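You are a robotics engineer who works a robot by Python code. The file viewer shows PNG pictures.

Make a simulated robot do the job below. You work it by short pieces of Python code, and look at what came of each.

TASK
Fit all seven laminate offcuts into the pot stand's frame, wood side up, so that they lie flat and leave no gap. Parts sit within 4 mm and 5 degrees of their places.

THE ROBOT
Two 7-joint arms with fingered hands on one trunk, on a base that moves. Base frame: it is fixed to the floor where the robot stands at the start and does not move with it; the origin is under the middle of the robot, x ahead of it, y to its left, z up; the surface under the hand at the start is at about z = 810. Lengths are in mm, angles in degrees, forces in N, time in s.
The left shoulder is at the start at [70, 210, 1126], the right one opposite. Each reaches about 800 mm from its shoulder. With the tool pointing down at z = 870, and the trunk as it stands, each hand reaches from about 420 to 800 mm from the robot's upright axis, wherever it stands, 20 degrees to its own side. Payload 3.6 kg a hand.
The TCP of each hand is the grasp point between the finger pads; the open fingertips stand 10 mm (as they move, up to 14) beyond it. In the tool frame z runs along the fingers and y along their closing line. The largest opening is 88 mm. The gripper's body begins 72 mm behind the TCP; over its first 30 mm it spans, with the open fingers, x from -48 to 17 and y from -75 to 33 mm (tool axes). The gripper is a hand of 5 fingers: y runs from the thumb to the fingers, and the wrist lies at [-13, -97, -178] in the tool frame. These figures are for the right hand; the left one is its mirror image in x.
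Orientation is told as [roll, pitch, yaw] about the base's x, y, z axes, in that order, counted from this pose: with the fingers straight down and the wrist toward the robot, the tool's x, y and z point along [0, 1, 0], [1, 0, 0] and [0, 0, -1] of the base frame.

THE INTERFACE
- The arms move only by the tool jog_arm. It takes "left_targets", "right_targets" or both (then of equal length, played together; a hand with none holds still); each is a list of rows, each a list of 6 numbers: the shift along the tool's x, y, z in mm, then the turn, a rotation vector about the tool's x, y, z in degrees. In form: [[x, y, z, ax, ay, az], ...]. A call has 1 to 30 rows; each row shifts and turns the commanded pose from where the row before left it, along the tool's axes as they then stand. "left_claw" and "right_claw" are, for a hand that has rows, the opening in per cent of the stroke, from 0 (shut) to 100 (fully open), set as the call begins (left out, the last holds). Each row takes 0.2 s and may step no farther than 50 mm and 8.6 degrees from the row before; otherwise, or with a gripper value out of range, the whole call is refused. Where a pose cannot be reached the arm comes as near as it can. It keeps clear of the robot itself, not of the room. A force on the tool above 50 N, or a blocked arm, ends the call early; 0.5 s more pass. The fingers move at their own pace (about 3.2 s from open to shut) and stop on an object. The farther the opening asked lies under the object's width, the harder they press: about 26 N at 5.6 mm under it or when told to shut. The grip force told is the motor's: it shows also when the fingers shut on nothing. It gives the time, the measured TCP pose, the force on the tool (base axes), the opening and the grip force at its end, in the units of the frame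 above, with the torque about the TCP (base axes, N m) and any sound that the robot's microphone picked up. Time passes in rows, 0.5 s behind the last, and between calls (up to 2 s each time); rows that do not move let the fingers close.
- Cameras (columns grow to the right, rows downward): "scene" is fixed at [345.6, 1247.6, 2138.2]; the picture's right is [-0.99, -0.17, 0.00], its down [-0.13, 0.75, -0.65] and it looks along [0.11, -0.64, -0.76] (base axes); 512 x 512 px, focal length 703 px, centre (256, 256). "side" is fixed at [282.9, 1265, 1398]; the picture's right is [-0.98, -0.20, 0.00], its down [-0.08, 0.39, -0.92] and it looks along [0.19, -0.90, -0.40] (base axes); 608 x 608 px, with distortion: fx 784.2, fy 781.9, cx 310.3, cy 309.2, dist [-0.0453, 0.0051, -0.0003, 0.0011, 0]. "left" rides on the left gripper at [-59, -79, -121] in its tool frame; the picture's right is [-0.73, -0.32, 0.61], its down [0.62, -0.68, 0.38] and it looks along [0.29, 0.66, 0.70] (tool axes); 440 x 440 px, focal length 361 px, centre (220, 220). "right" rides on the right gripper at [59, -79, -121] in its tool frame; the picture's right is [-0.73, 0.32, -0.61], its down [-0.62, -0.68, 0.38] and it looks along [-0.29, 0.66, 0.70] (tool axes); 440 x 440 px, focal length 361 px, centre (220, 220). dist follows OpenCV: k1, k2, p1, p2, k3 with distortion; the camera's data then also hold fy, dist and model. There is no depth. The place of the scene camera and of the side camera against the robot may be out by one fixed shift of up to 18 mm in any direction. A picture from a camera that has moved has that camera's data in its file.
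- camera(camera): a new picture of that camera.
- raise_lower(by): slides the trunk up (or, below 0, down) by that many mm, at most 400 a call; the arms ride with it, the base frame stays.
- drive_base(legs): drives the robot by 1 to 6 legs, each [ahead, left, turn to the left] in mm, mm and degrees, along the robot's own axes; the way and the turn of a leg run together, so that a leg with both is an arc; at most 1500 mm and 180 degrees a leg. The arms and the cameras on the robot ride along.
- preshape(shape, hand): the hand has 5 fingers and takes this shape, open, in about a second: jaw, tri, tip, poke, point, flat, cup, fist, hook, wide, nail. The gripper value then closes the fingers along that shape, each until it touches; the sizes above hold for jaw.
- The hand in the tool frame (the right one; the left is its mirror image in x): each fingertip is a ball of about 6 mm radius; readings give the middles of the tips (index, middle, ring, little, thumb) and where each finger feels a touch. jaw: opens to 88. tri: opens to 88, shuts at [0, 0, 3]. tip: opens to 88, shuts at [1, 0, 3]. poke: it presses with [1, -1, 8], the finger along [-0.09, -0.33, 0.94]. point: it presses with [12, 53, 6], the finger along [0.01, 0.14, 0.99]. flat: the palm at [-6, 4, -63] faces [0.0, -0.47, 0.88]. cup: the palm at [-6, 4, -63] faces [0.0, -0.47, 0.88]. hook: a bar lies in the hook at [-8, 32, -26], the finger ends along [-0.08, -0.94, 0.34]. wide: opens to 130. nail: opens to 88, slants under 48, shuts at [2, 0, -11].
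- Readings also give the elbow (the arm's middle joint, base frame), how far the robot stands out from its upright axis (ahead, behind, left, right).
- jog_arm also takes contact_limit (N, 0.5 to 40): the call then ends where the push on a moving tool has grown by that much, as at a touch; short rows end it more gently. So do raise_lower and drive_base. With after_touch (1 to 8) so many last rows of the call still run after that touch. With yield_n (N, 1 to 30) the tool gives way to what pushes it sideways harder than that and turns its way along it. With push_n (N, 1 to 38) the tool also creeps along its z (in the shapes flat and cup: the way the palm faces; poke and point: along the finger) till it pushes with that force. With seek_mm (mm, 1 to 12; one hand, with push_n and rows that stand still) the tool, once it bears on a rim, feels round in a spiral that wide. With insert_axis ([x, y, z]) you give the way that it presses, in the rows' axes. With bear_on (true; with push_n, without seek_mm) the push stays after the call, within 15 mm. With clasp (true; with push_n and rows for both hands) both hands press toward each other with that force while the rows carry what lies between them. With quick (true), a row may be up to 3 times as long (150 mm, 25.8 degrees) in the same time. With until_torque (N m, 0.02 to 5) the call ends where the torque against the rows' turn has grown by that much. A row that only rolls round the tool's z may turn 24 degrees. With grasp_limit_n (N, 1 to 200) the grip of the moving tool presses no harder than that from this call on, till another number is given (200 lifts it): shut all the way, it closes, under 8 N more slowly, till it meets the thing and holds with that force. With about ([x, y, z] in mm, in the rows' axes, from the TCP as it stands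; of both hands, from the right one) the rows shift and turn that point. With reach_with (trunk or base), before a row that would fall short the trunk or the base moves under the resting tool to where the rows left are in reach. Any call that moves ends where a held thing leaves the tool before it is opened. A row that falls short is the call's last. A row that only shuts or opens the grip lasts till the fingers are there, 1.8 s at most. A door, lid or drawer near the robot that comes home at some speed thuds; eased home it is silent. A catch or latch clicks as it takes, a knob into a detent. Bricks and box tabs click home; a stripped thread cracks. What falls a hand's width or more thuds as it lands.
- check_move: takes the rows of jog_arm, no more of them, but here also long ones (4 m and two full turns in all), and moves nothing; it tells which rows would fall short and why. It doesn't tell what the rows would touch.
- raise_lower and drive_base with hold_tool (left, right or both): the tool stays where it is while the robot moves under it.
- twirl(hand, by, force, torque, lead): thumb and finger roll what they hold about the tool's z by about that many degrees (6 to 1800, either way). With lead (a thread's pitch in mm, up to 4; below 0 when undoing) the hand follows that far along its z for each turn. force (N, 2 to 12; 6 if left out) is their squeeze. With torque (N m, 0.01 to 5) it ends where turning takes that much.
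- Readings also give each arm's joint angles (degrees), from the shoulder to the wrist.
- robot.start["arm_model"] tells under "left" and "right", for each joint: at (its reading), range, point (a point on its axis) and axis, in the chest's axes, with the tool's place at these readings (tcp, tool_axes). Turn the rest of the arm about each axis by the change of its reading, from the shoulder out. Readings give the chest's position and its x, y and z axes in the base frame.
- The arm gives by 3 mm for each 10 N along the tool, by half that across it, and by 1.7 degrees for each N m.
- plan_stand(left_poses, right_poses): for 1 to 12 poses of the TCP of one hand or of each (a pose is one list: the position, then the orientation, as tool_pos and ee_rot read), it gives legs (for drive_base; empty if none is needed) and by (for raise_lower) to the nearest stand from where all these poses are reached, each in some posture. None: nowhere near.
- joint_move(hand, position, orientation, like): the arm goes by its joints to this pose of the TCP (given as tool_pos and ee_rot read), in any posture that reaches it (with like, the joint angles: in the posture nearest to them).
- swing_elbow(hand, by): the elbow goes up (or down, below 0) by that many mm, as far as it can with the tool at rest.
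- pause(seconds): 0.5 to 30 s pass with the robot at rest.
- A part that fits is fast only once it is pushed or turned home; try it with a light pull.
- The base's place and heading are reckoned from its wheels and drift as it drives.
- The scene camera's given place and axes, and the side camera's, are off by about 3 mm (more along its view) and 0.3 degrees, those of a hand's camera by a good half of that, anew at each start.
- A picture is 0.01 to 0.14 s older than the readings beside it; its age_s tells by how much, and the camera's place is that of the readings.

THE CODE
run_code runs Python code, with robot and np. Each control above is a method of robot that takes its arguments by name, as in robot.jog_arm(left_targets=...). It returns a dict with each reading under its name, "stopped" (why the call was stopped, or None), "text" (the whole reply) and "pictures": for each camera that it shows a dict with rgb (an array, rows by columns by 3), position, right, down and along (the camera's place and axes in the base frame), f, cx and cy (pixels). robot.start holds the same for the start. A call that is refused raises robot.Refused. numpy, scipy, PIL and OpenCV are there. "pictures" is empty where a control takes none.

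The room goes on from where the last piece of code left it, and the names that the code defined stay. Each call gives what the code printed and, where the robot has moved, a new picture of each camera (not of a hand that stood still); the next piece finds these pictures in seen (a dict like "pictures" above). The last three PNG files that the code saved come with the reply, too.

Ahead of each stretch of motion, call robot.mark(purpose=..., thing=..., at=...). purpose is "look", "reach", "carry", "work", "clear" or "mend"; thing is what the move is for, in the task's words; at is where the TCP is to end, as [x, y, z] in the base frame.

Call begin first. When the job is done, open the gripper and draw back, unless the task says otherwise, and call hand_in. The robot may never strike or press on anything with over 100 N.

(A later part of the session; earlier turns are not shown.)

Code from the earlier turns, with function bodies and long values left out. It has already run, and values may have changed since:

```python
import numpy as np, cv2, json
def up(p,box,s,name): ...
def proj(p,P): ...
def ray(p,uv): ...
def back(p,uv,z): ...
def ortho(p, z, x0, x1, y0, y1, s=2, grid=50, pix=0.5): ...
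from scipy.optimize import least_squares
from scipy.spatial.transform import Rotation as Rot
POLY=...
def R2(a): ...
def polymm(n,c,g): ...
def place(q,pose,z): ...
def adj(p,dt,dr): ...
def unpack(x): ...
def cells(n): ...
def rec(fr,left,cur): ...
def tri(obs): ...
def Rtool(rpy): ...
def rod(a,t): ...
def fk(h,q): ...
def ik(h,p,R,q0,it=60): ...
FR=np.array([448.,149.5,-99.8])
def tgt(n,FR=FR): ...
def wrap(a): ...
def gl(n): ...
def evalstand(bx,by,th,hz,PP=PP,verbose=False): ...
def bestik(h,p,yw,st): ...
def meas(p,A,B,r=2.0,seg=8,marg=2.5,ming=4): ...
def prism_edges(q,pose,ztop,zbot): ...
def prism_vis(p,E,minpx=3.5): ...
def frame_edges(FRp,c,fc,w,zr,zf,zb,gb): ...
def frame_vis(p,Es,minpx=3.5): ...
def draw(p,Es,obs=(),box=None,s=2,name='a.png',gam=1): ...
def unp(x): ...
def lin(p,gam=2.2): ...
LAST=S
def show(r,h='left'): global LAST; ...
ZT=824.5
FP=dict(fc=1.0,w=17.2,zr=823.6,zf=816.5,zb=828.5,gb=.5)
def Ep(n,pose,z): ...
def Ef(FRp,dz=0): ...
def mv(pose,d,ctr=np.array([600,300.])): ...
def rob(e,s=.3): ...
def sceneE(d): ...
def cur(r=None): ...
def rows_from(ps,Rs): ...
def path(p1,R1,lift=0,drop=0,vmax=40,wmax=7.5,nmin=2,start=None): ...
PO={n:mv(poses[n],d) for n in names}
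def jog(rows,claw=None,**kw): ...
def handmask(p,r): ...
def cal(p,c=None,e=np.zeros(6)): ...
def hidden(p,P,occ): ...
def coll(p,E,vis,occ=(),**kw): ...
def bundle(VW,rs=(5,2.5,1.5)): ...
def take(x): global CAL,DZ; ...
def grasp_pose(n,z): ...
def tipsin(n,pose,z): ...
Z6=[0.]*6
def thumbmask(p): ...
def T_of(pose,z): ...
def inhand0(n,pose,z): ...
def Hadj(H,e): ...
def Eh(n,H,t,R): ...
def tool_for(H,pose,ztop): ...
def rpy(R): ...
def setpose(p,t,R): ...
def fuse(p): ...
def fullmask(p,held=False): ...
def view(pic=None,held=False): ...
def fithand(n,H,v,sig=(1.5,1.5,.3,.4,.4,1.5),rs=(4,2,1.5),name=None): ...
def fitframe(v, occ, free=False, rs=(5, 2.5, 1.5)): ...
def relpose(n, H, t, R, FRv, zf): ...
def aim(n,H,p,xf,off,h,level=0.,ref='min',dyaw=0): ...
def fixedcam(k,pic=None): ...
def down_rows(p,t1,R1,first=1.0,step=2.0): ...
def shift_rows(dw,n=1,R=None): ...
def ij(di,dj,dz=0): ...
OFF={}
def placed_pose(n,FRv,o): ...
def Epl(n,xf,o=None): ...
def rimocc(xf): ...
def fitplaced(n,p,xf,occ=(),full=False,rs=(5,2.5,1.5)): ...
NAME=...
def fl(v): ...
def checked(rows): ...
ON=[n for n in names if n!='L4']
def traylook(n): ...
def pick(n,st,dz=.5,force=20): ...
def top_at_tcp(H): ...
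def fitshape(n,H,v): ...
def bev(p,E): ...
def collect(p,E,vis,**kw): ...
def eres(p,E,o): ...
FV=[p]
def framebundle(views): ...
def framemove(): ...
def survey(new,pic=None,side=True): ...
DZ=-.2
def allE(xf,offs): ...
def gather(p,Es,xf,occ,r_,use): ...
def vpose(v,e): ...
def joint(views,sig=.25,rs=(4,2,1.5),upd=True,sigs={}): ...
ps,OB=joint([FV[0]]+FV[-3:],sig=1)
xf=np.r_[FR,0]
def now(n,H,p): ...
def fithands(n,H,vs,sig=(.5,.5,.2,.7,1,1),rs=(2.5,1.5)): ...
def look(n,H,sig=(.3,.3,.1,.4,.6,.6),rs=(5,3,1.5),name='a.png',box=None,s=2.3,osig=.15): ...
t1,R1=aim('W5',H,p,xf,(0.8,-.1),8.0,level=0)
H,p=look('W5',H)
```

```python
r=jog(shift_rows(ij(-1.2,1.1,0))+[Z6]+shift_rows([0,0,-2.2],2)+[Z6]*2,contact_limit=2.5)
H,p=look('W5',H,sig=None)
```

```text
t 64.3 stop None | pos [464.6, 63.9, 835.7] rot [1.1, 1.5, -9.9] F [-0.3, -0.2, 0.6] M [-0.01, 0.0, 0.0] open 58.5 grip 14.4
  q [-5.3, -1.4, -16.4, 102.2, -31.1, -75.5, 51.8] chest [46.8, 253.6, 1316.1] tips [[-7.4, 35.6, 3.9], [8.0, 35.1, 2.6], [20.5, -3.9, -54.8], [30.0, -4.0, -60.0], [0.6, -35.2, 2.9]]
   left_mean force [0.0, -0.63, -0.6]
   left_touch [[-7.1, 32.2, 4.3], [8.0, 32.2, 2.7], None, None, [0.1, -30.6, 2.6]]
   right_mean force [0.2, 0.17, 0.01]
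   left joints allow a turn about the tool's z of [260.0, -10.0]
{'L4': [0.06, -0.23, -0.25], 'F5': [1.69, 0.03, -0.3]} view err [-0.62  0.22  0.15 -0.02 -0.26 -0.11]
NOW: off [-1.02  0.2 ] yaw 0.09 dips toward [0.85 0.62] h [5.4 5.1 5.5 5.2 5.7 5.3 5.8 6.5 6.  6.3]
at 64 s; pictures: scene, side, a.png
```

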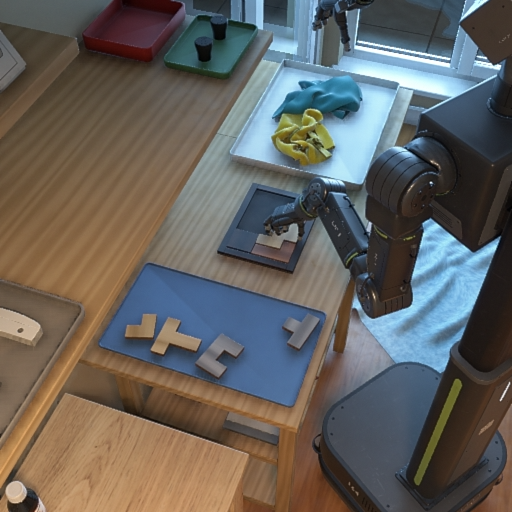

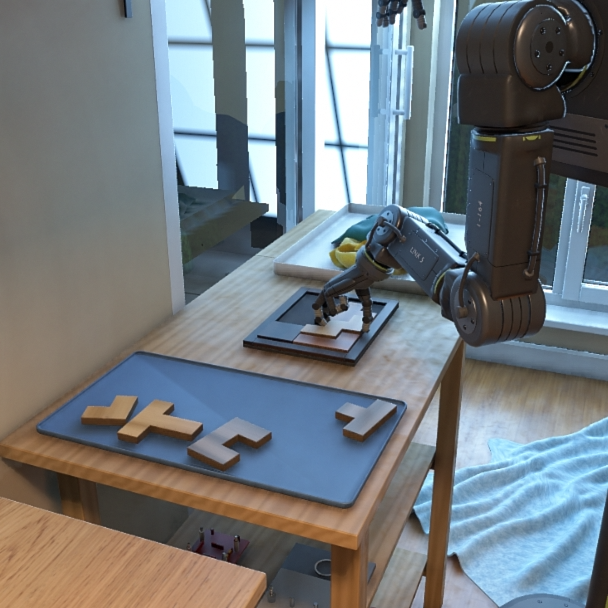

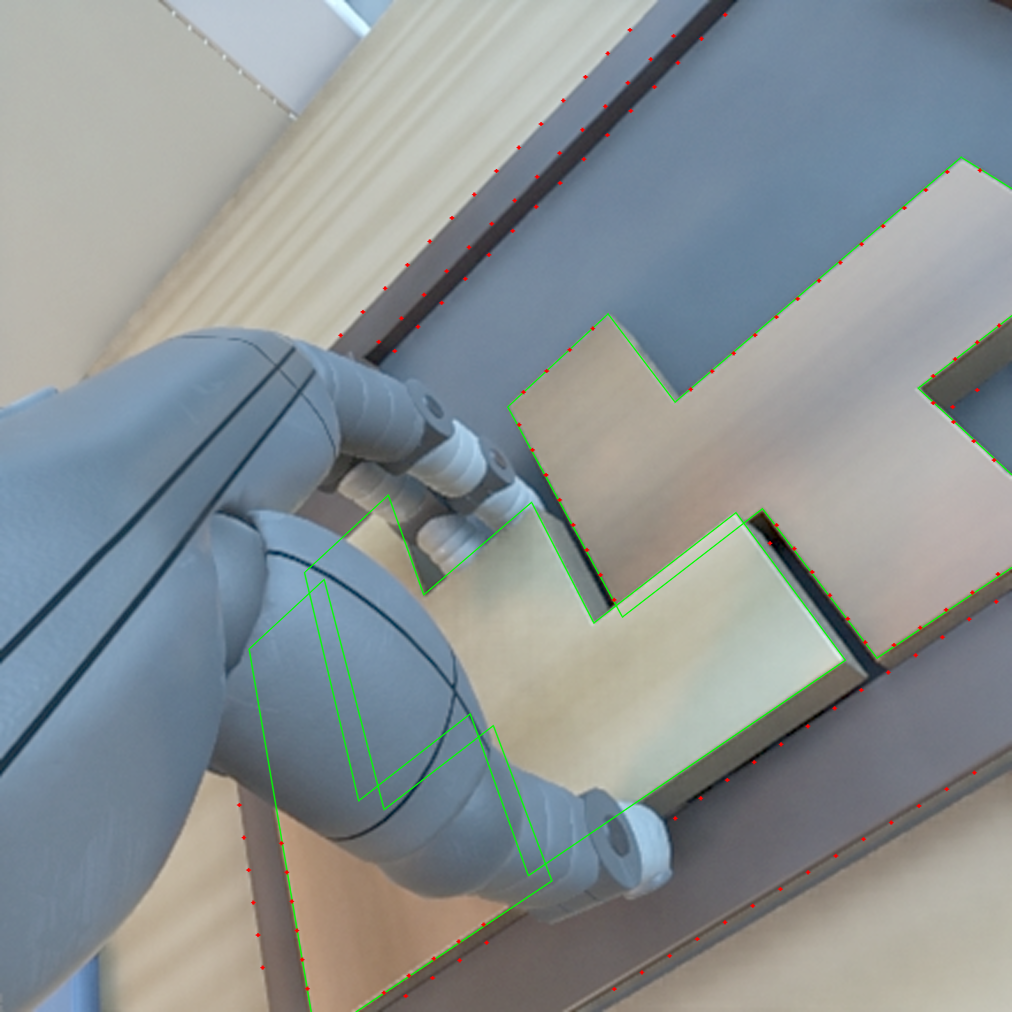

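```python
def survey(new,o0,side=True,box=None,s=2.3):
    v=view(); OFF[new]=np.array(o0,float); v['use']=list(OFF); FV.append(v)
    ps,OB=joint([v],sig=.2,sigs={new:2}); p=ps[0]
    fitplaced(new,p,xf,full=True)
    draw(p,[Epl(n,xf)[:len(POLY[n])] for n in OFF],[o for m,o in OB[0]],box,s,'a.png',.55)
    if side: draw(fixedcam('side'),[],[],(235,280,405,375),6,'b.png',.7)
    return p
t_,_=cur(); robot.mark(purpose='clear',thing=NAME['W5'],at=fl(t_+[0,0,20]))
r=jog([Z6]+shift_rows([0,0,5])+shift_rows([0,0,15],1),claw=84)
p=survey('W5',(-.8,.2,0))
```

```text
t 66.3 stop None | pos [464.5, 62.1, 855.2] rot [0.9, 1.6, -9.9] F [-0.1, -0.2, 0.8] M [-0.01, 0.01, 0.01] open 73.7 grip 0.1
  q [-5.0, -1.8, -16.3, 105.8, -30.8, -78.8, 49.7] chest [46.7, 253.6, 1316.1] tips [[-7.6, 42.2, 3.7], [7.7, 42.9, 3.1], [21.3, -5.3, -46.2], [31.3, -7.4, -52.6], [-0.1, -43.5, 2.1]]
   left joints allow a turn about the tool's z of [260.0, -10.0]
{'L4': [0.07, -0.27, -0.23], 'F5': [1.73, -0.0, -0.31], 'W5': [-0.18, -0.1, 0.11]} view err [ 0.32  0.67  0.3  -0.01 -0.34 -0.11]
W5 placed [ 0.2  -0.61  0.37  1.01 -0.11 -0.13] sd [0.14 0.17 0.15 0.3  0.32 0.23] n 50 med 0.06
at 66 s; pictures: scene, left, side, a.png, b.png
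```

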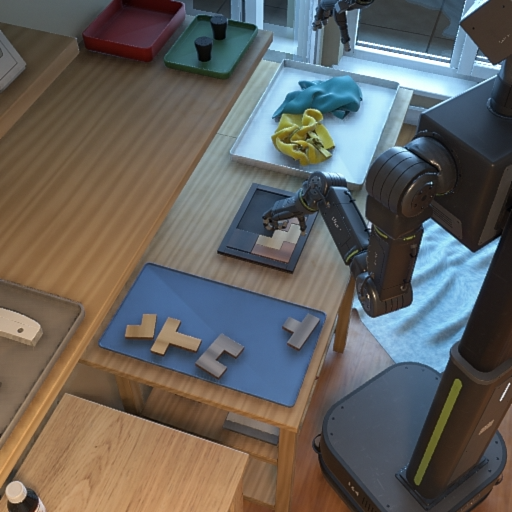

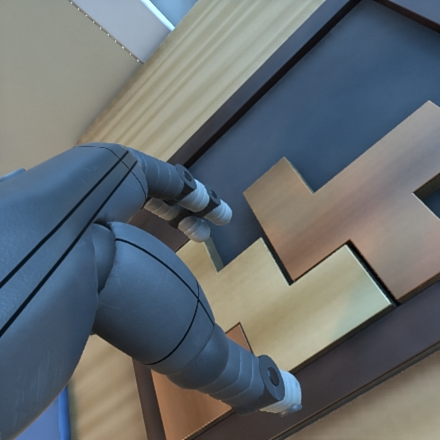

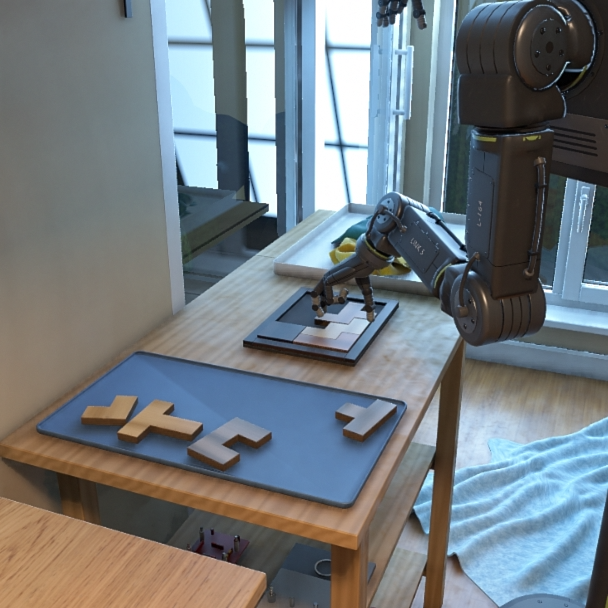

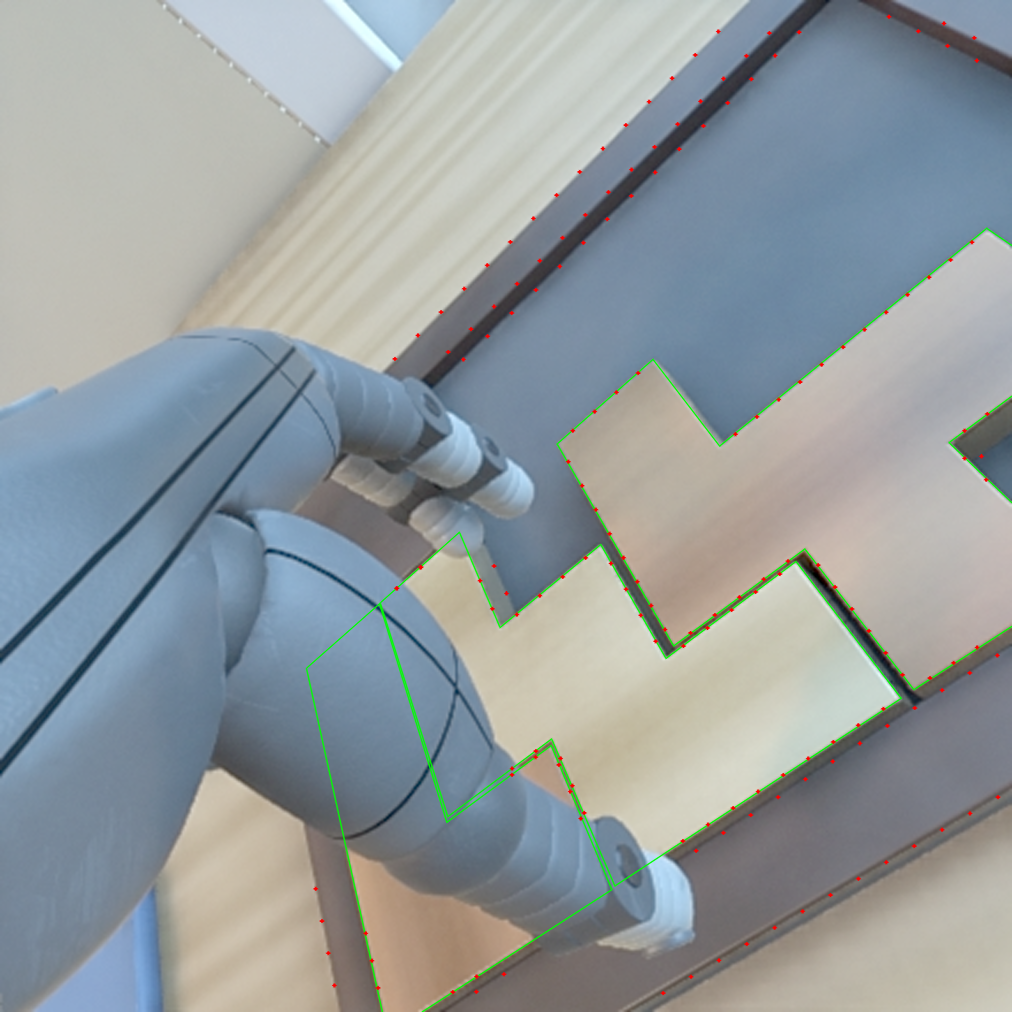

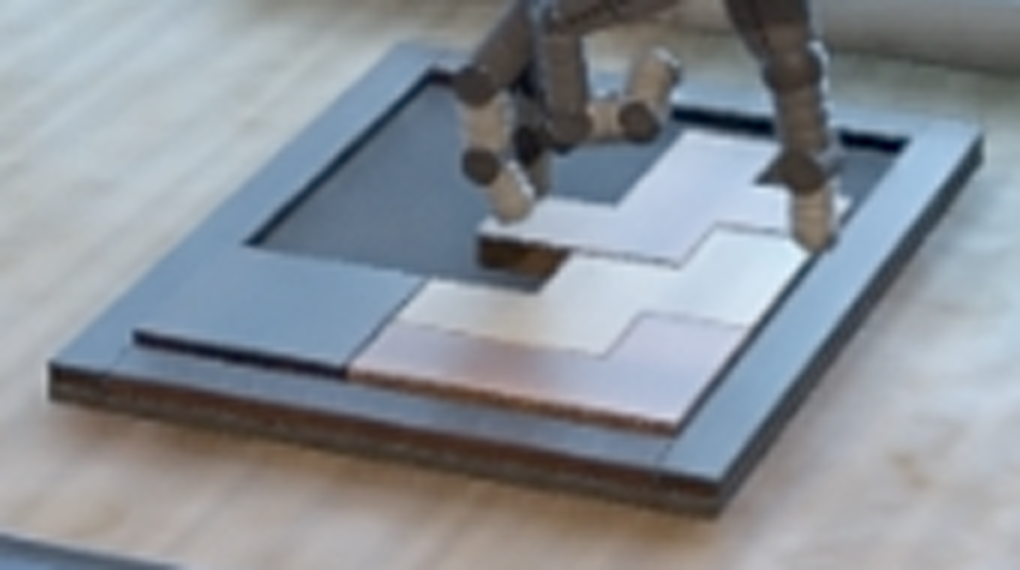

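```python
def traylook(n):
    v=view(); v['on']=list(ON); p=cal(v); x=np.r_[PO[n],ZT+DZ]; x0=x.copy()
    for r_ in (5,2.5,1.5):
        E=Ep(n,x[:3],x[3]); o=coll(p,E,prism_vis(p,E),[Ep(m,PO[m],ZT+DZ) for m in ON if m!=n]+[E],r=r_)
        x=least_squares(lambda x:np.r_[rob(eres(p,Ep(n,x[:3],x[3]),o),max(.5,r_/4)),(x-x0)/[2,2,2,.5]],x).x
    print(n,'seen',x,'d',x-x0); PO[n]=x[:3].copy(); print('tips',tipsin(n,PO[n],ZT+DZ).round(1).tolist())
    draw(p,[Ep(n,x[:3],x[3])],[o],None,2,'a.png',.6)
    return v['t']-[0,0,.5*(x[3]-x0[3])],v['R']
pg,yw=grasp_pose('T4',843); print(pg,yw)
rows=path(pg,yw,lift=5,drop=25)+[Z6]
if checked(rows):
    robot.mark(purpose='reach',thing=NAME['T4'],at=fl([pg[0],pg[1],825.5]))
    r=jog(rows); st=traylook('T4'); print(st[0],rpy(st[1]))
```

```text
[400.14 333.14 843.  ] -22.564309992114204
t 69.3 stop None | pos [400.1, 333.5, 842.7] rot [0.1, 0.0, -22.7] F [-0.2, 0.1, 0.2] M [-0.01, -0.01, 0.01] open 73.7 grip 0.0
  q [-58.9, 23.1, 3.5, 130.2, -14.9, -42.8, 52.3] chest [46.1, 254.6, 1315.5] tips [[-7.6, 42.2, 3.7], [7.7, 42.9, 3.1], [21.3, -5.3, -46.2], [31.3, -7.4, -52.6], [-0.1, -43.5, 2.1]]
   left joints allow a turn about the tool's z of [80.0, -40.0]
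T4 seen [ 387.56  388.78 -112.47  824.23] d [-1.44 -0.96  0.09 -0.07]
tips [[54.0, 74.9, 14.7], [38.8, 75.7, 15.3], [46.2, -10.8, 16.3]]
[400.19 333.96 842.59] [  0.1   -0.02 -22.68]
at 69 s; pictures: scene, left, side, a.png
```

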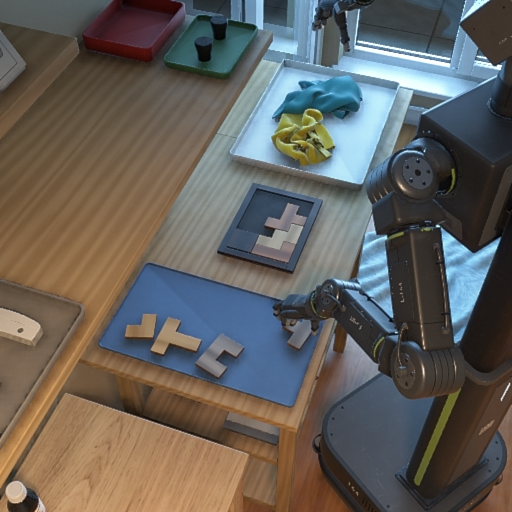

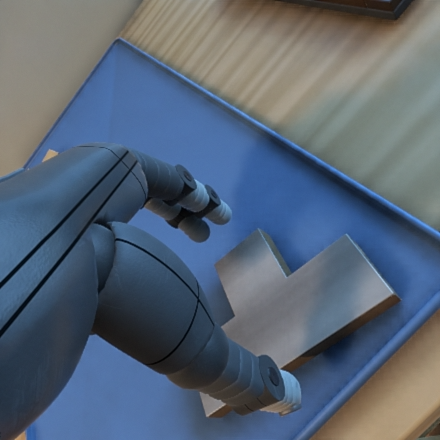

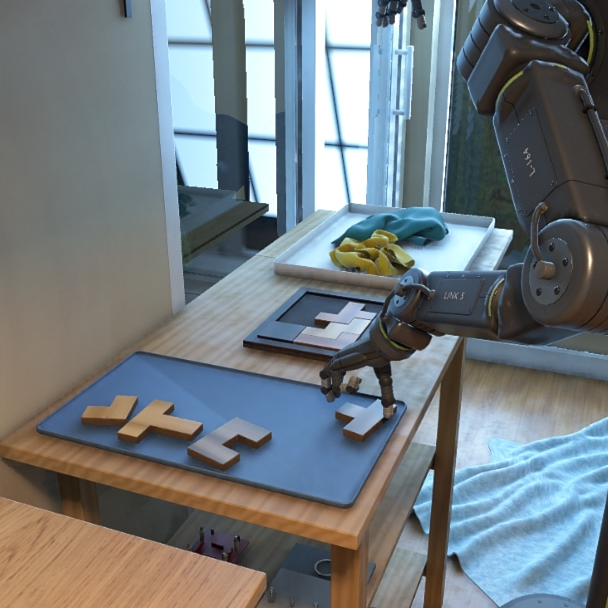

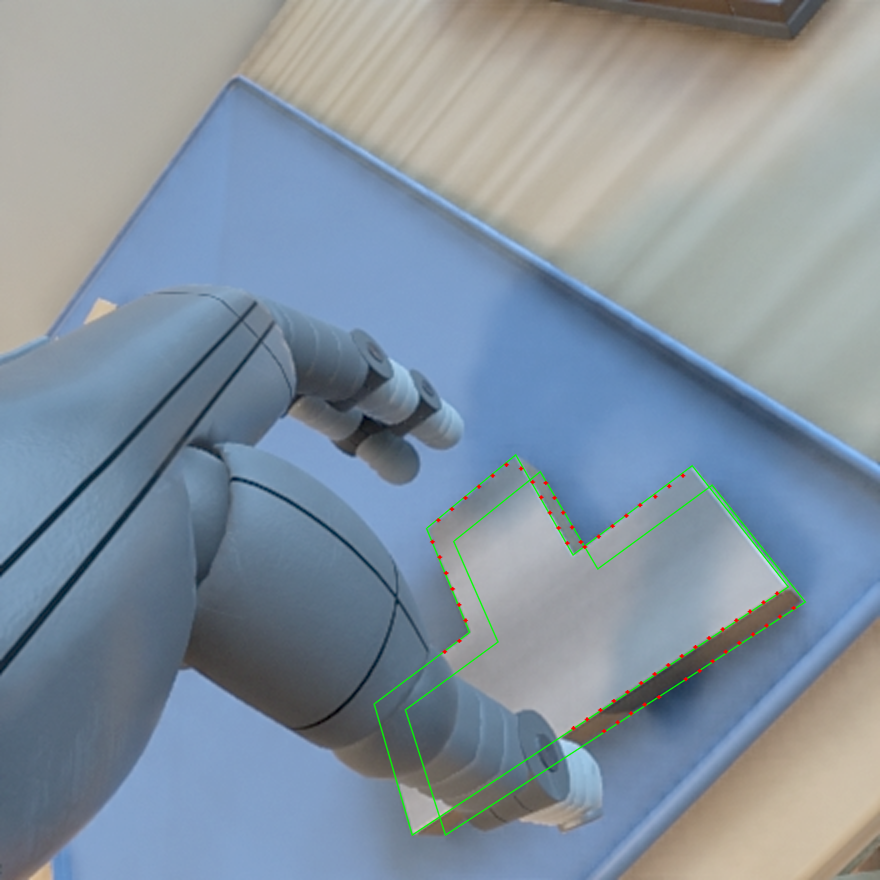

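```python
def pick(n,st,dz=.5,force=14,zmax=2.2):
    pg,yw=grasp_pose(n,ZT+DZ+dz); Rg=Rtool([0,0,yw]); pg=pg+.5*Rg[:,1]
    r=jog(path(pg,Rg,vmax=8,start=st)+[Z6],contact_limit=4)
    vg=view(); print('tips',tipsin(n,PO[n],ZT+DZ).round(1).tolist(),'z over top',vg['t'][2]-ZT-DZ)
    if r['stopped'] or vg['t'][2]-ZT-DZ>zmax: return None
    return close(n,force)
def close(n,force):
    r=jog([Z6]*2,claw=0,grasp_limit_n=force)
    vg=view(held=True); o_,Q_=T_of(PO[n],ZT+DZ)
    H=fithand(n,(vg['R'].T@(o_-vg['t']),vg['R'].T@Q_),vg,sig=(1.5,1.5,.4,.5,.5,1.5),name='a.png'); top_at_tcp(H)
    return H
H=pick('T4',st,dz=1.3)
```

```text
t 70.6 stop None | pos [400.3, 331.9, 826.5] rot [0.1, -0.1, -22.8] F [-0.1, 0.4, -0.2] M [0.03, -0.01, 0.02] open 73.7 grip 0.0
  q [-57.2, 21.8, 2.4, 126.9, -16.2, -40.8, 52.3] chest [46.1, 254.5, 1315.5] tips [[-7.6, 42.2, 3.7], [7.7, 42.9, 3.1], [21.3, -5.3, -46.2], [31.3, -7.4, -52.6], [-0.1, -43.5, 2.1]]
   left joints allow a turn about the tool's z of [70.0, -40.0]
tips [[55.5, 75.7, -1.4], [40.2, 76.5, -0.8], [47.5, -10.0, 0.0]] z over top 2.43884383228733
at 71 s; pictures: scene, left, side
```

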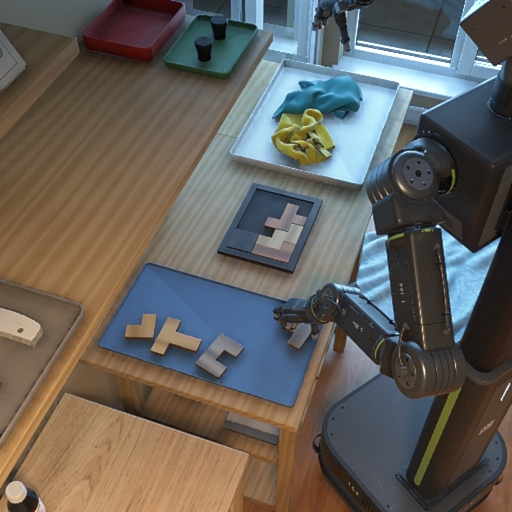

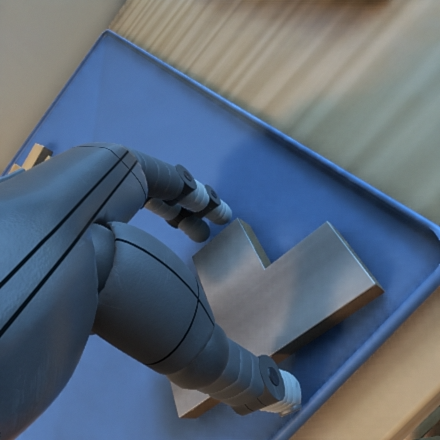

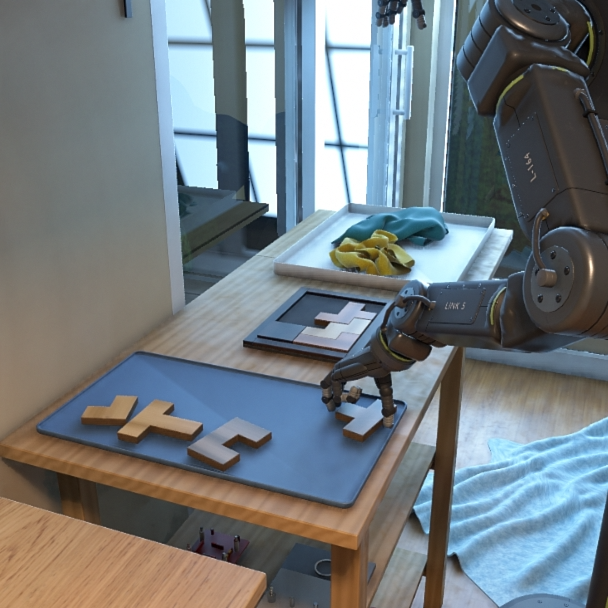

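```python
H=close('T4',14)
```

```text
t 72.3 stop None | pos [400.2, 332.0, 826.5] rot [0.1, -0.1, -22.8] F [0.2, -0.7, -0.1] M [0.01, 0.02, 0.01] open 57.3 grip 13.3
  q [-57.2, 21.8, 2.4, 126.9, -16.2, -40.8, 52.3] chest [46.0, 254.5, 1315.5] tips [[-8.0, 34.3, 2.9], [7.1, 34.8, 3.0], [21.3, -6.2, -50.8], [30.4, -6.3, -56.2], [-0.6, -34.4, 3.8]]
   left_mean force [0.11, -0.02, 0.23]
   left_touch [[-8.0, 31.3, 3.0], [6.7, 31.9, 3.1], None, None, [0.1, -30.8, 3.0]]
   right_mean force [-0.27, 0.01, 0.01]
   left joints allow a turn about the tool's z of [70.0, -40.0]
inhand d [-0.26  1.44  0.12 -0.3   0.97  0.  ] sd [0.09 0.08 0.14 0.12 0.22 0.1 ] n 90 med 0.17
top face at tool z 2.59 tilt [-0.88 -0.24]
at 72 s; pictures: scene, left, side, a.png
```

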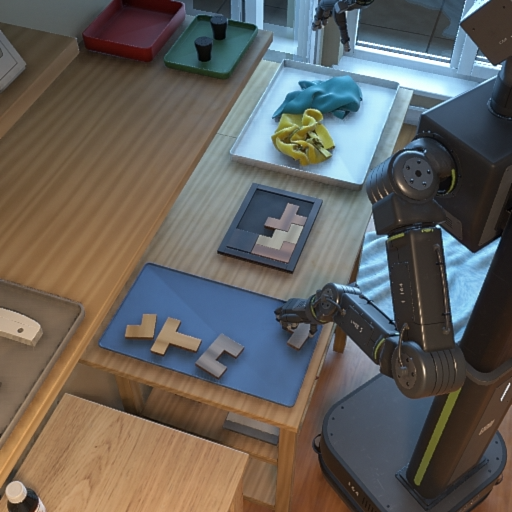

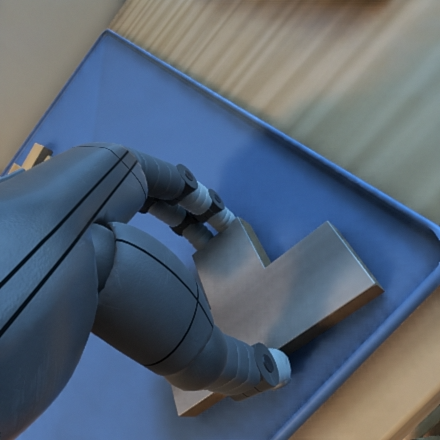

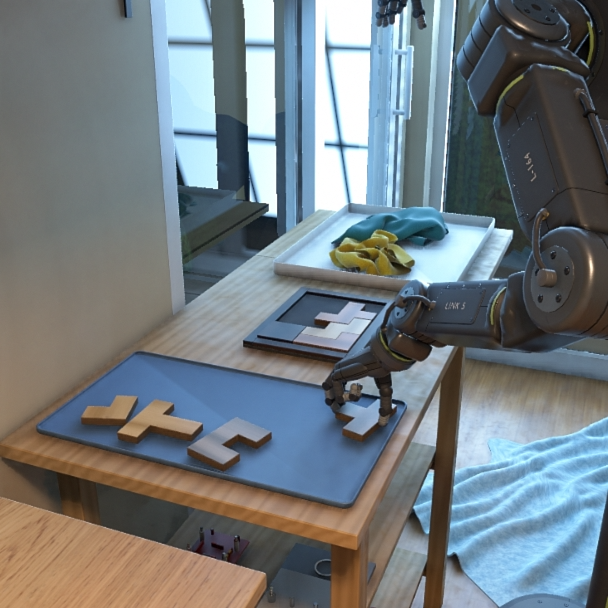

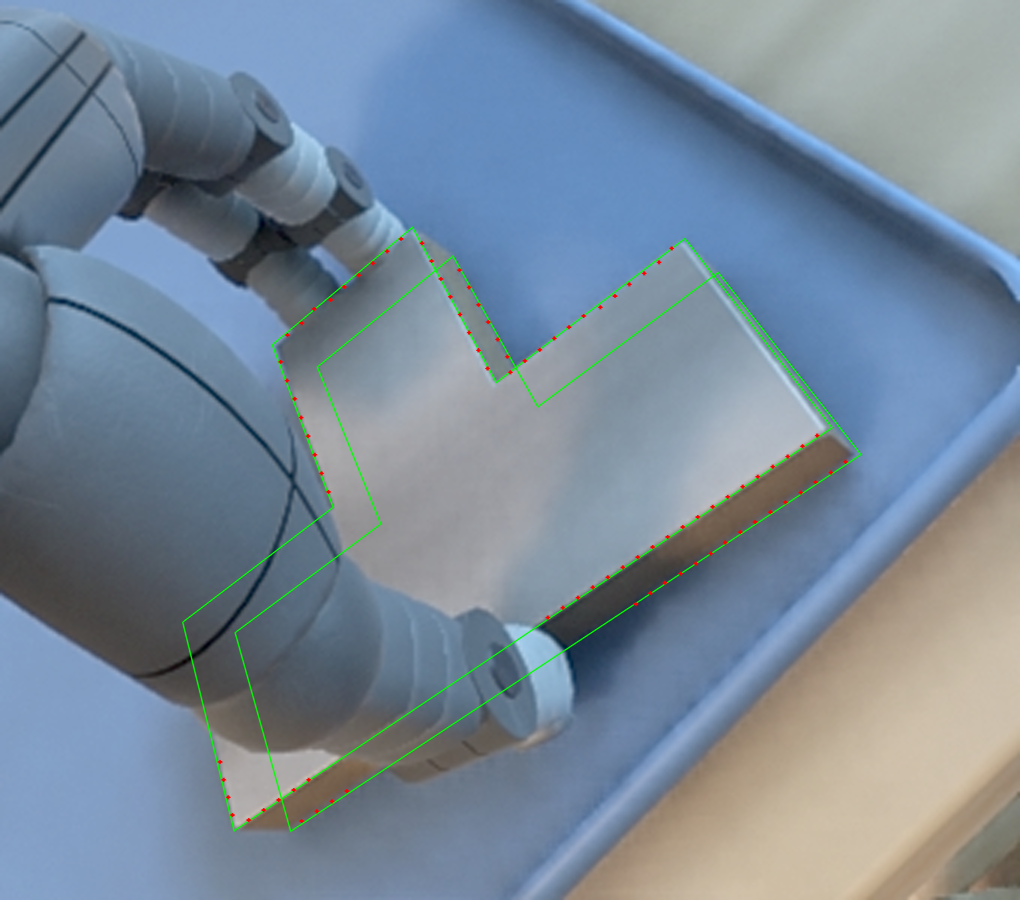

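```python
ON.remove('T4')
def carry(n,H,off,h,lift=70,drop=35,level=True):
    t1,R1=tool_for(H,placed_pose(n,FR,off),828+h)
    if not level: R1=Rtool([0,0,rpy(R1)[2]])
    print(t1,rpy(R1)); t_,R_=cur(); a_=t_+[0,0,3]; b_=t_+[0,0,10]
    rows=rows_from([t_,a_,b_],[R_]*3)+path(t1,R1,lift=lift,drop=drop,vmax=32,wmax=6.5,start=(b_,R_))+[Z6]
    if checked(rows):
        robot.mark(purpose='carry',thing=NAME[n],at=fl(t1-[0,0,h-8]))
        return jog(rows)
r=carry('T4',H,(.8,1.0,0),19,lift=55,level=False)
if r and not r['stopped']:
    H,p=look('T4',H,sig=(.5,.5,.3,1,2,1),rs=(8,5,3,1.5),osig=.4); top_at_tcp(H)
```

```text
[542.28  34.58 849.59] [   0.      0.   -100.42]
t 76.0 stop None | pos [544.5, 36.2, 850.6] rot [0.2, 0.0, -100.4] F [0.1, -0.2, 0.2] M [0.03, -0.03, 0.02] open 57.3 grip 14.0
  q [27.3, 39.9, -45.8, 81.5, 70.4, -47.7, -39.4] chest [46.4, 254.2, 1316.9] tips [[-8.0, 34.3, 2.9], [7.1, 34.8, 3.0], [21.4, -3.8, -55.0], [31.0, -3.8, -59.7], [-0.6, -34.4, 3.8]]
   left_touch [[-7.7, 32.1, 3.8], [7.1, 32.6, 3.0], None, None, [0.2, -30.9, 3.1]]
   left joints allow a turn about the tool's z of [70.0, -110.0]
{0: -0.1, 2: -0.5, 3: -0.4, 4: 0.4, 5: -0.1, 7: -0.1, 8: 0.0, 11: 0.2}
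inhand d [-0.11  0.04 -0.24  0.12 -0.88 -0.4 ]
{'L4': [0.29, -0.56, -0.14], 'F5': [1.81, -0.4, -0.35], 'W5': [-0.23, -0.47, 0.41]} view err [-0.34  0.04 -0.13 -0.14  0.15  0.04]
NOW: off [-1.37  2.41] yaw 0.44 dips toward [-0.26 -0.03] h [19.7 19.6 19.8 19.8 19.9 19.9 19.8 19.8]
top face at tool z 2.35 tilt [ 0.   -0.11]
at 76 s; pictures: scene, left, side, a.png
```

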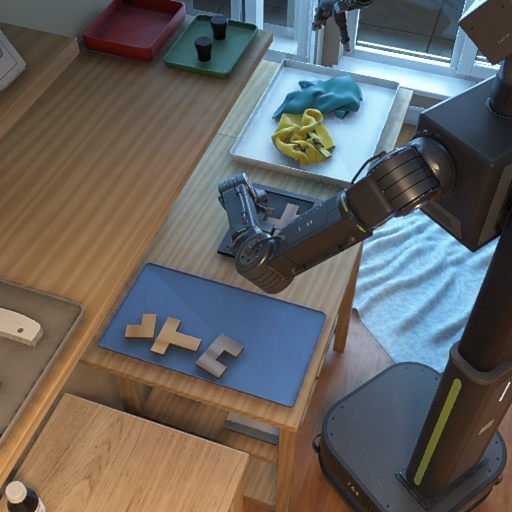

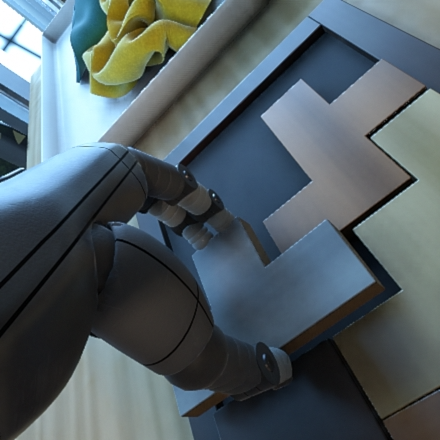

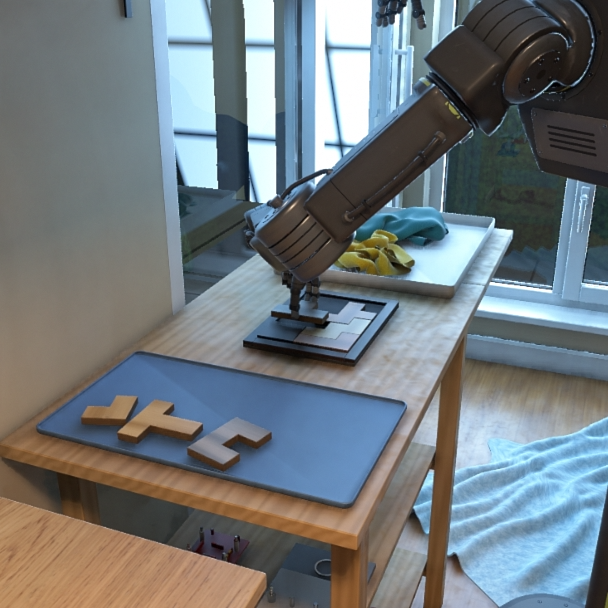

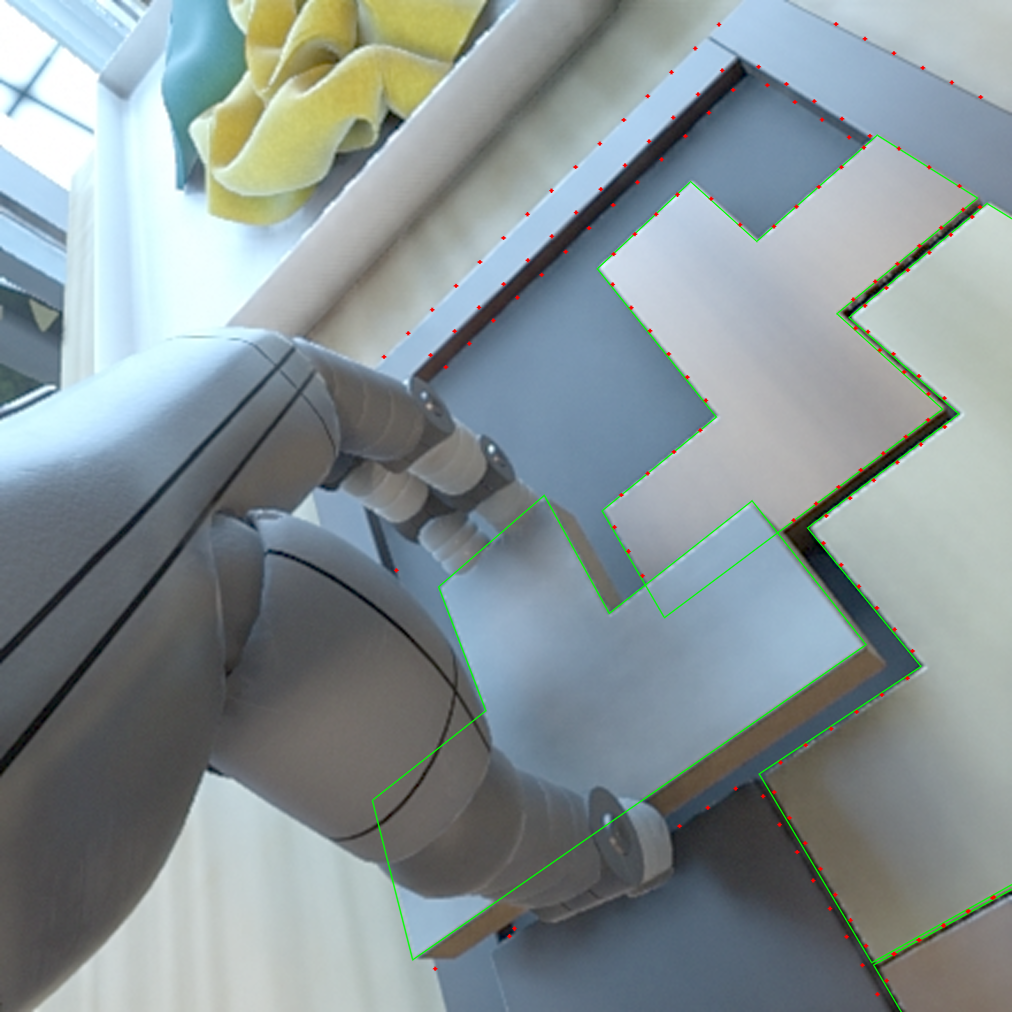

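```python
import re,ast
def cmdpos():
    t,R=cur(); tp=np.array(LAST['left_fingertips'])@R.T; out=[]
    for s_ in (0,.33,.67):
        d_=np.array([s_]*3); tx=robot.check_move(left_targets=shift_rows(d_))['text']
        a=np.array(ast.literal_eval(re.search(r'\(base frame\): (\[\[.*\]\])',tx).group(1))); out.append((a-tp-d_).mean(0))
    return np.mean(out,0)
c_=cmdpos(); print(c_,cur()[0],p['t'],'err',p['t']-c_)
```

```text
[543.44  35.16 851.43] [544.5  36.2 850.6] [544.12  36.55 850.2 ] err [ 0.69  1.39 -1.23]
at 76 s; pictures: scene, side
```

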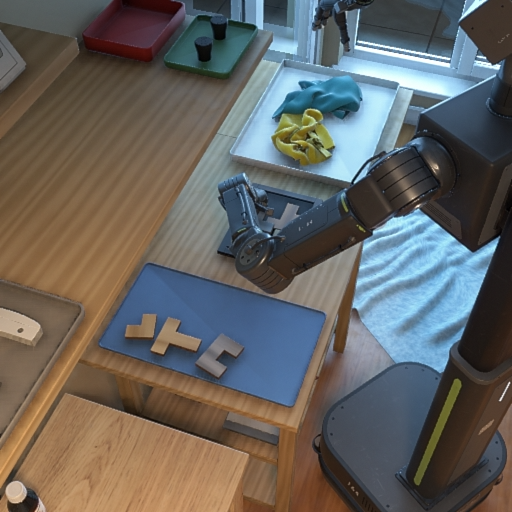

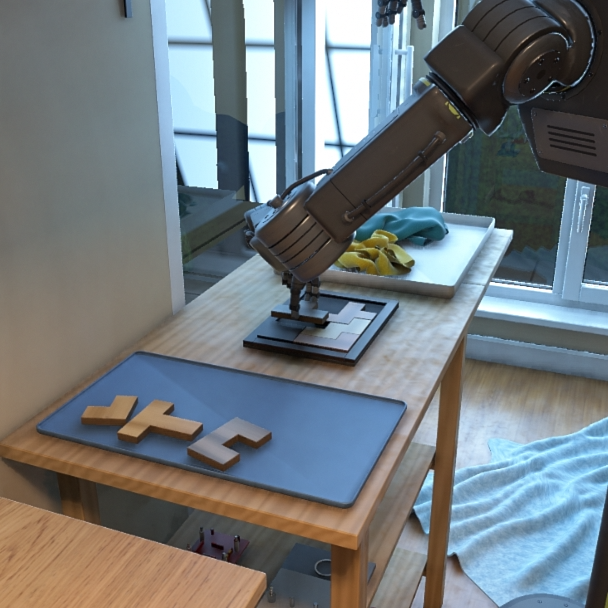

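```python
joint(FV[-2:],sig=.3); p=vpose(FV[-1],FV[-1]['e'])
CMD=c_.copy(); ERR=[p['t']-CMD]
def step(n,H,p,off,h,level=0,lim=2.5,shrink=.7,mode='line',sig=(.3,.3,.1,.4,.6,.6),dyaw=0,rot=True):
    global CMD
    t1,R1=aim(n,H,p,xf,off,h,level=level,dyaw=dyaw)
    if not rot: R1=p['R']
    bias=np.sum(ERR,0)/(len(ERR)+shrink); t0=CMD+bias
    rows=path(t1,R1,vmax=4,start=(t0,p['R'])) if mode=='line' else down_rows(dict(t=t0,R=p['R']),t1,R1,first=.3,step=1.5)
    print('cmd move',t1-t0)
    r=jog(rows+[Z6]*2,contact_limit=lim); CMD=CMD+t1-t0
    H,p=look(n,H,sig=sig); ERR.append(p['t']-CMD); print('ERR',np.array(ERR).round(2).tolist())
    return H,p
H,p=step('T4',H,p,(.8,.8),14.0)
```

```text
{'L4': [0.18, -0.38, -0.27], 'F5': [1.77, -0.18, -0.34], 'W5': [-0.23, -0.31, 0.37]} view err [-0.17 -0.03 -0.25 -0.16  0.2   0.01]
now: off [-1.33  2.57] yaw 0.41 dips toward [-0.29  0.03] h [19.48 19.53 19.69 19.67 19.83 19.81 19.65 19.64] tcp [544.29  36.48 850.08]
aim [542.16  34.64 844.44] [  -0.03    0.11 -100.82] move [-2.13 -1.85 -5.64] h [14.   14.05 14.05 14.03 14.03 14.02 14.02 14.  ]
cmd move [-1.78 -1.3  -6.2 ]
t 77.2 stop None | pos [542.6, 34.6, 843.7] rot [0.2, 0.0, -100.4] F [-0.3, -0.1, -0.5] M [0.01, 0.01, -0.01] open 57.2 grip 14.3
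  q [27.1, 39.1, -46.1, 80.6, 69.9, -47.1, -39.7] chest [46.5, 254.2, 1316.8] tips [[-8.0, 34.3, 2.9], [7.1, 34.8, 3.0], [21.4, -3.8, -55.0], [31.0, -3.8, -59.7], [-0.6, -34.4, 3.8]]
   left_mean force [0.16, 0.04, -0.64]
   left_touch [[-8.1, 31.9, 2.8], [7.2, 31.8, 3.5], None, None, [-0.4, -31.0, 3.3]]
   right_mean force [0.19, -0.32, 0.12]
   left joints allow a turn about the tool's z of [70.0, -110.0]
{0: -0.1, 2: -0.3, 3: -0.4, 4: 0.3, 5: -0.0, 7: -0.0, 8: 0.0, 11: 0.2}
inhand d [ 0.04  0.01 -0.03 -0.12 -0.2   0.11]
{'L4': [0.19, -0.38, -0.25], 'F5': [1.77, -0.38, -0.35], 'W5': [-0.36, -0.45, 0.46]} view err [-1.29 -0.52 -0.22 -0.14  0.11 -0.  ]
NOW: off [ 1.32 -0.03] yaw 0.29 dips toward [-0.39  0.05] h [13.4 13.5 13.7 13.6 13.9 13.8 13.6 13.6]
ERR [[0.85, 1.33, -1.35], [-0.44, 0.5, -1.21]]
at 77 s; pictures: scene, left, side, a.png
```

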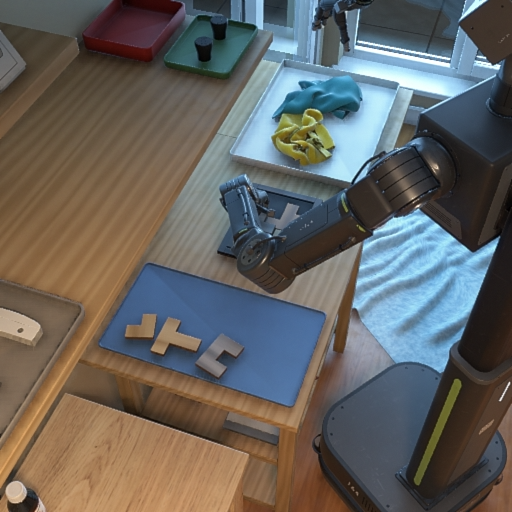

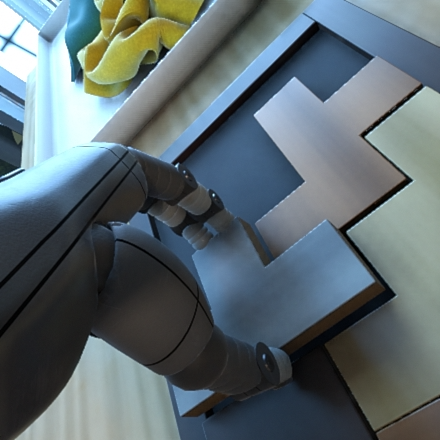

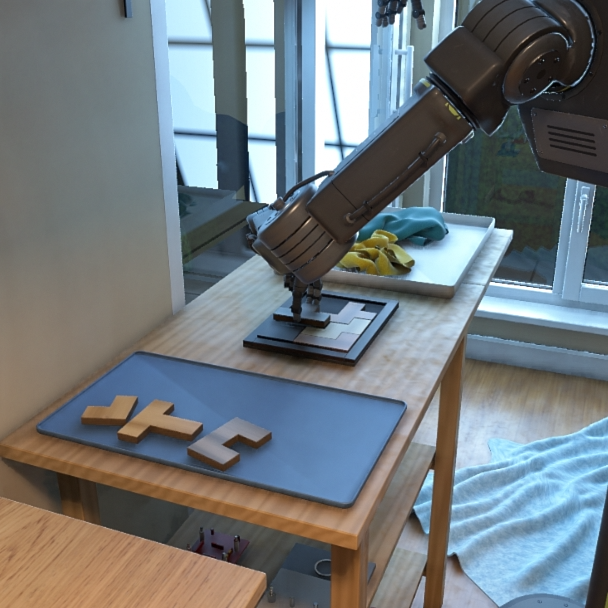

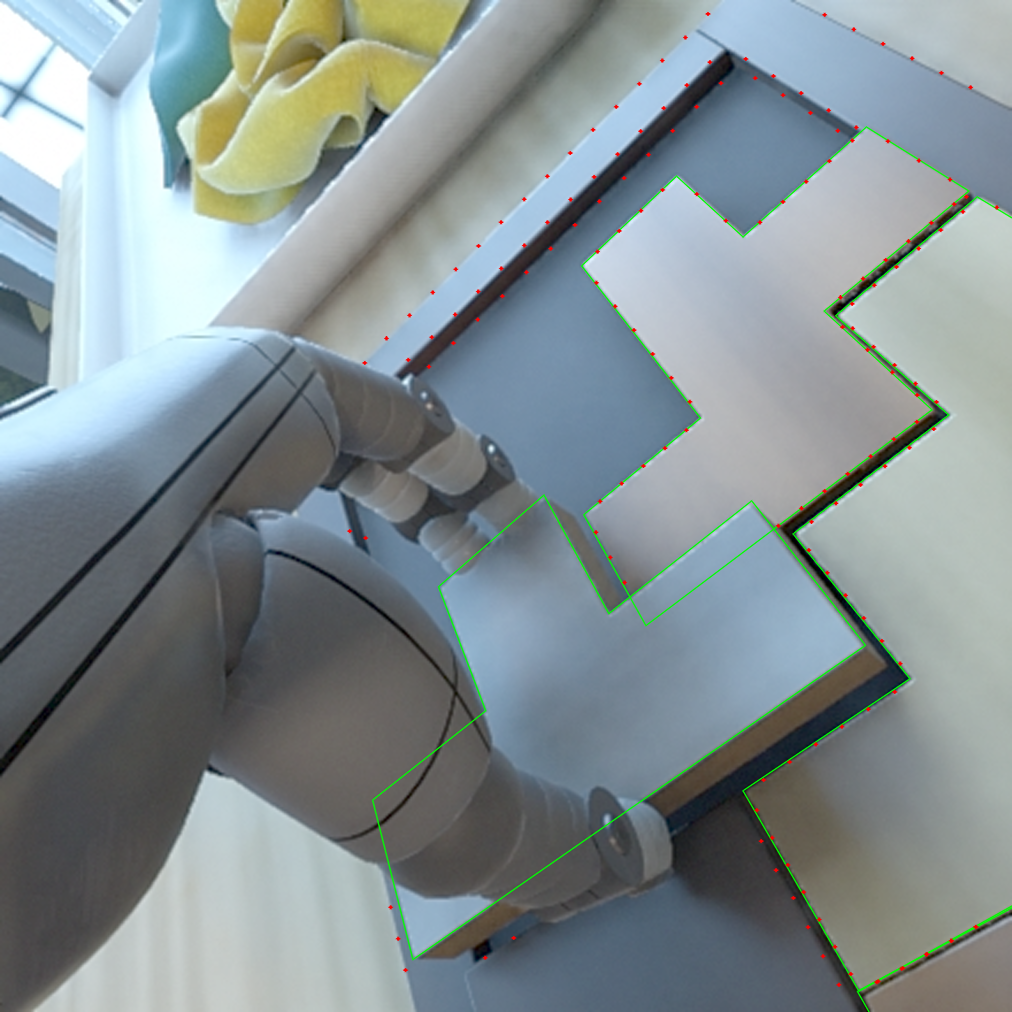

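```python
H,p=step('T4',H,p,(.3,-.2),9.8,mode='down',rot=False)
```

```text
now: off [ 1.32 -0.03] yaw 0.29 dips toward [-0.39  0.05] h [13.37 13.47 13.68 13.65 13.86 13.83 13.62 13.58] tcp [541.22  34.36 844.02]
aim [541.22  35.32 840.23] [   0.15    0.23 -100.71] move [-0.    0.96 -3.79] h [9.8  9.89 9.89 9.86 9.86 9.83 9.83 9.8 ]
cmd move [-0.6   0.78 -4.05]
t 78.6 stop None | pos [540.4, 33.6, 841.8] rot [0.2, 0.0, -100.4] F [-0.7, 0.1, 0.2] M [0.02, 0.01, -0.02] open 56.5 grip 14.5
  q [27.0, 38.8, -46.1, 79.9, 70.0, -46.8, -40.2] chest [46.4, 254.3, 1316.8] tips [[-6.6, 34.7, 2.8], [8.0, 35.6, 2.3], [21.6, -2.7, -55.3], [31.0, -3.8, -59.7], [0.8, -35.2, 2.0]]
   left_mean force [0.15, 0.06, -0.44]
   left_touch [[-6.2, 32.4, 2.9], [8.4, 32.4, 3.0], None, None, [0.2, -31.4, 2.0]]
   right_mean force [0.22, -0.08, -0.1]
   left joints allow a turn about the tool's z of [70.0, -110.0]
{0: -0.1, 2: -0.3, 3: -0.4, 4: 0.3, 5: -0.1, 7: -0.2, 8: 0.1, 11: 0.3}
inhand d [ 0.39 -0.03 -0.04 -0.04  0.41  0.02]
{'L4': [-0.1, -0.38, -0.07], 'F5': [1.89, -0.39, -0.36], 'W5': [-0.15, -0.44, 0.42]} view err [ 0.39  0.36 -0.72 -0.13  0.14 -0.03]
NOW: off [1.65 0.42] yaw 0.23 dips toward [-0.43 -0.28] h [10.2  9.7  9.9 10.1 10.3 10.5 10.2 10.4]
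ERR [[0.85, 1.33, -1.35], [-0.44, 0.5, -1.21], [0.11, -0.63, -0.66]]
at 79 s; pictures: scene, left, side, a.png
```

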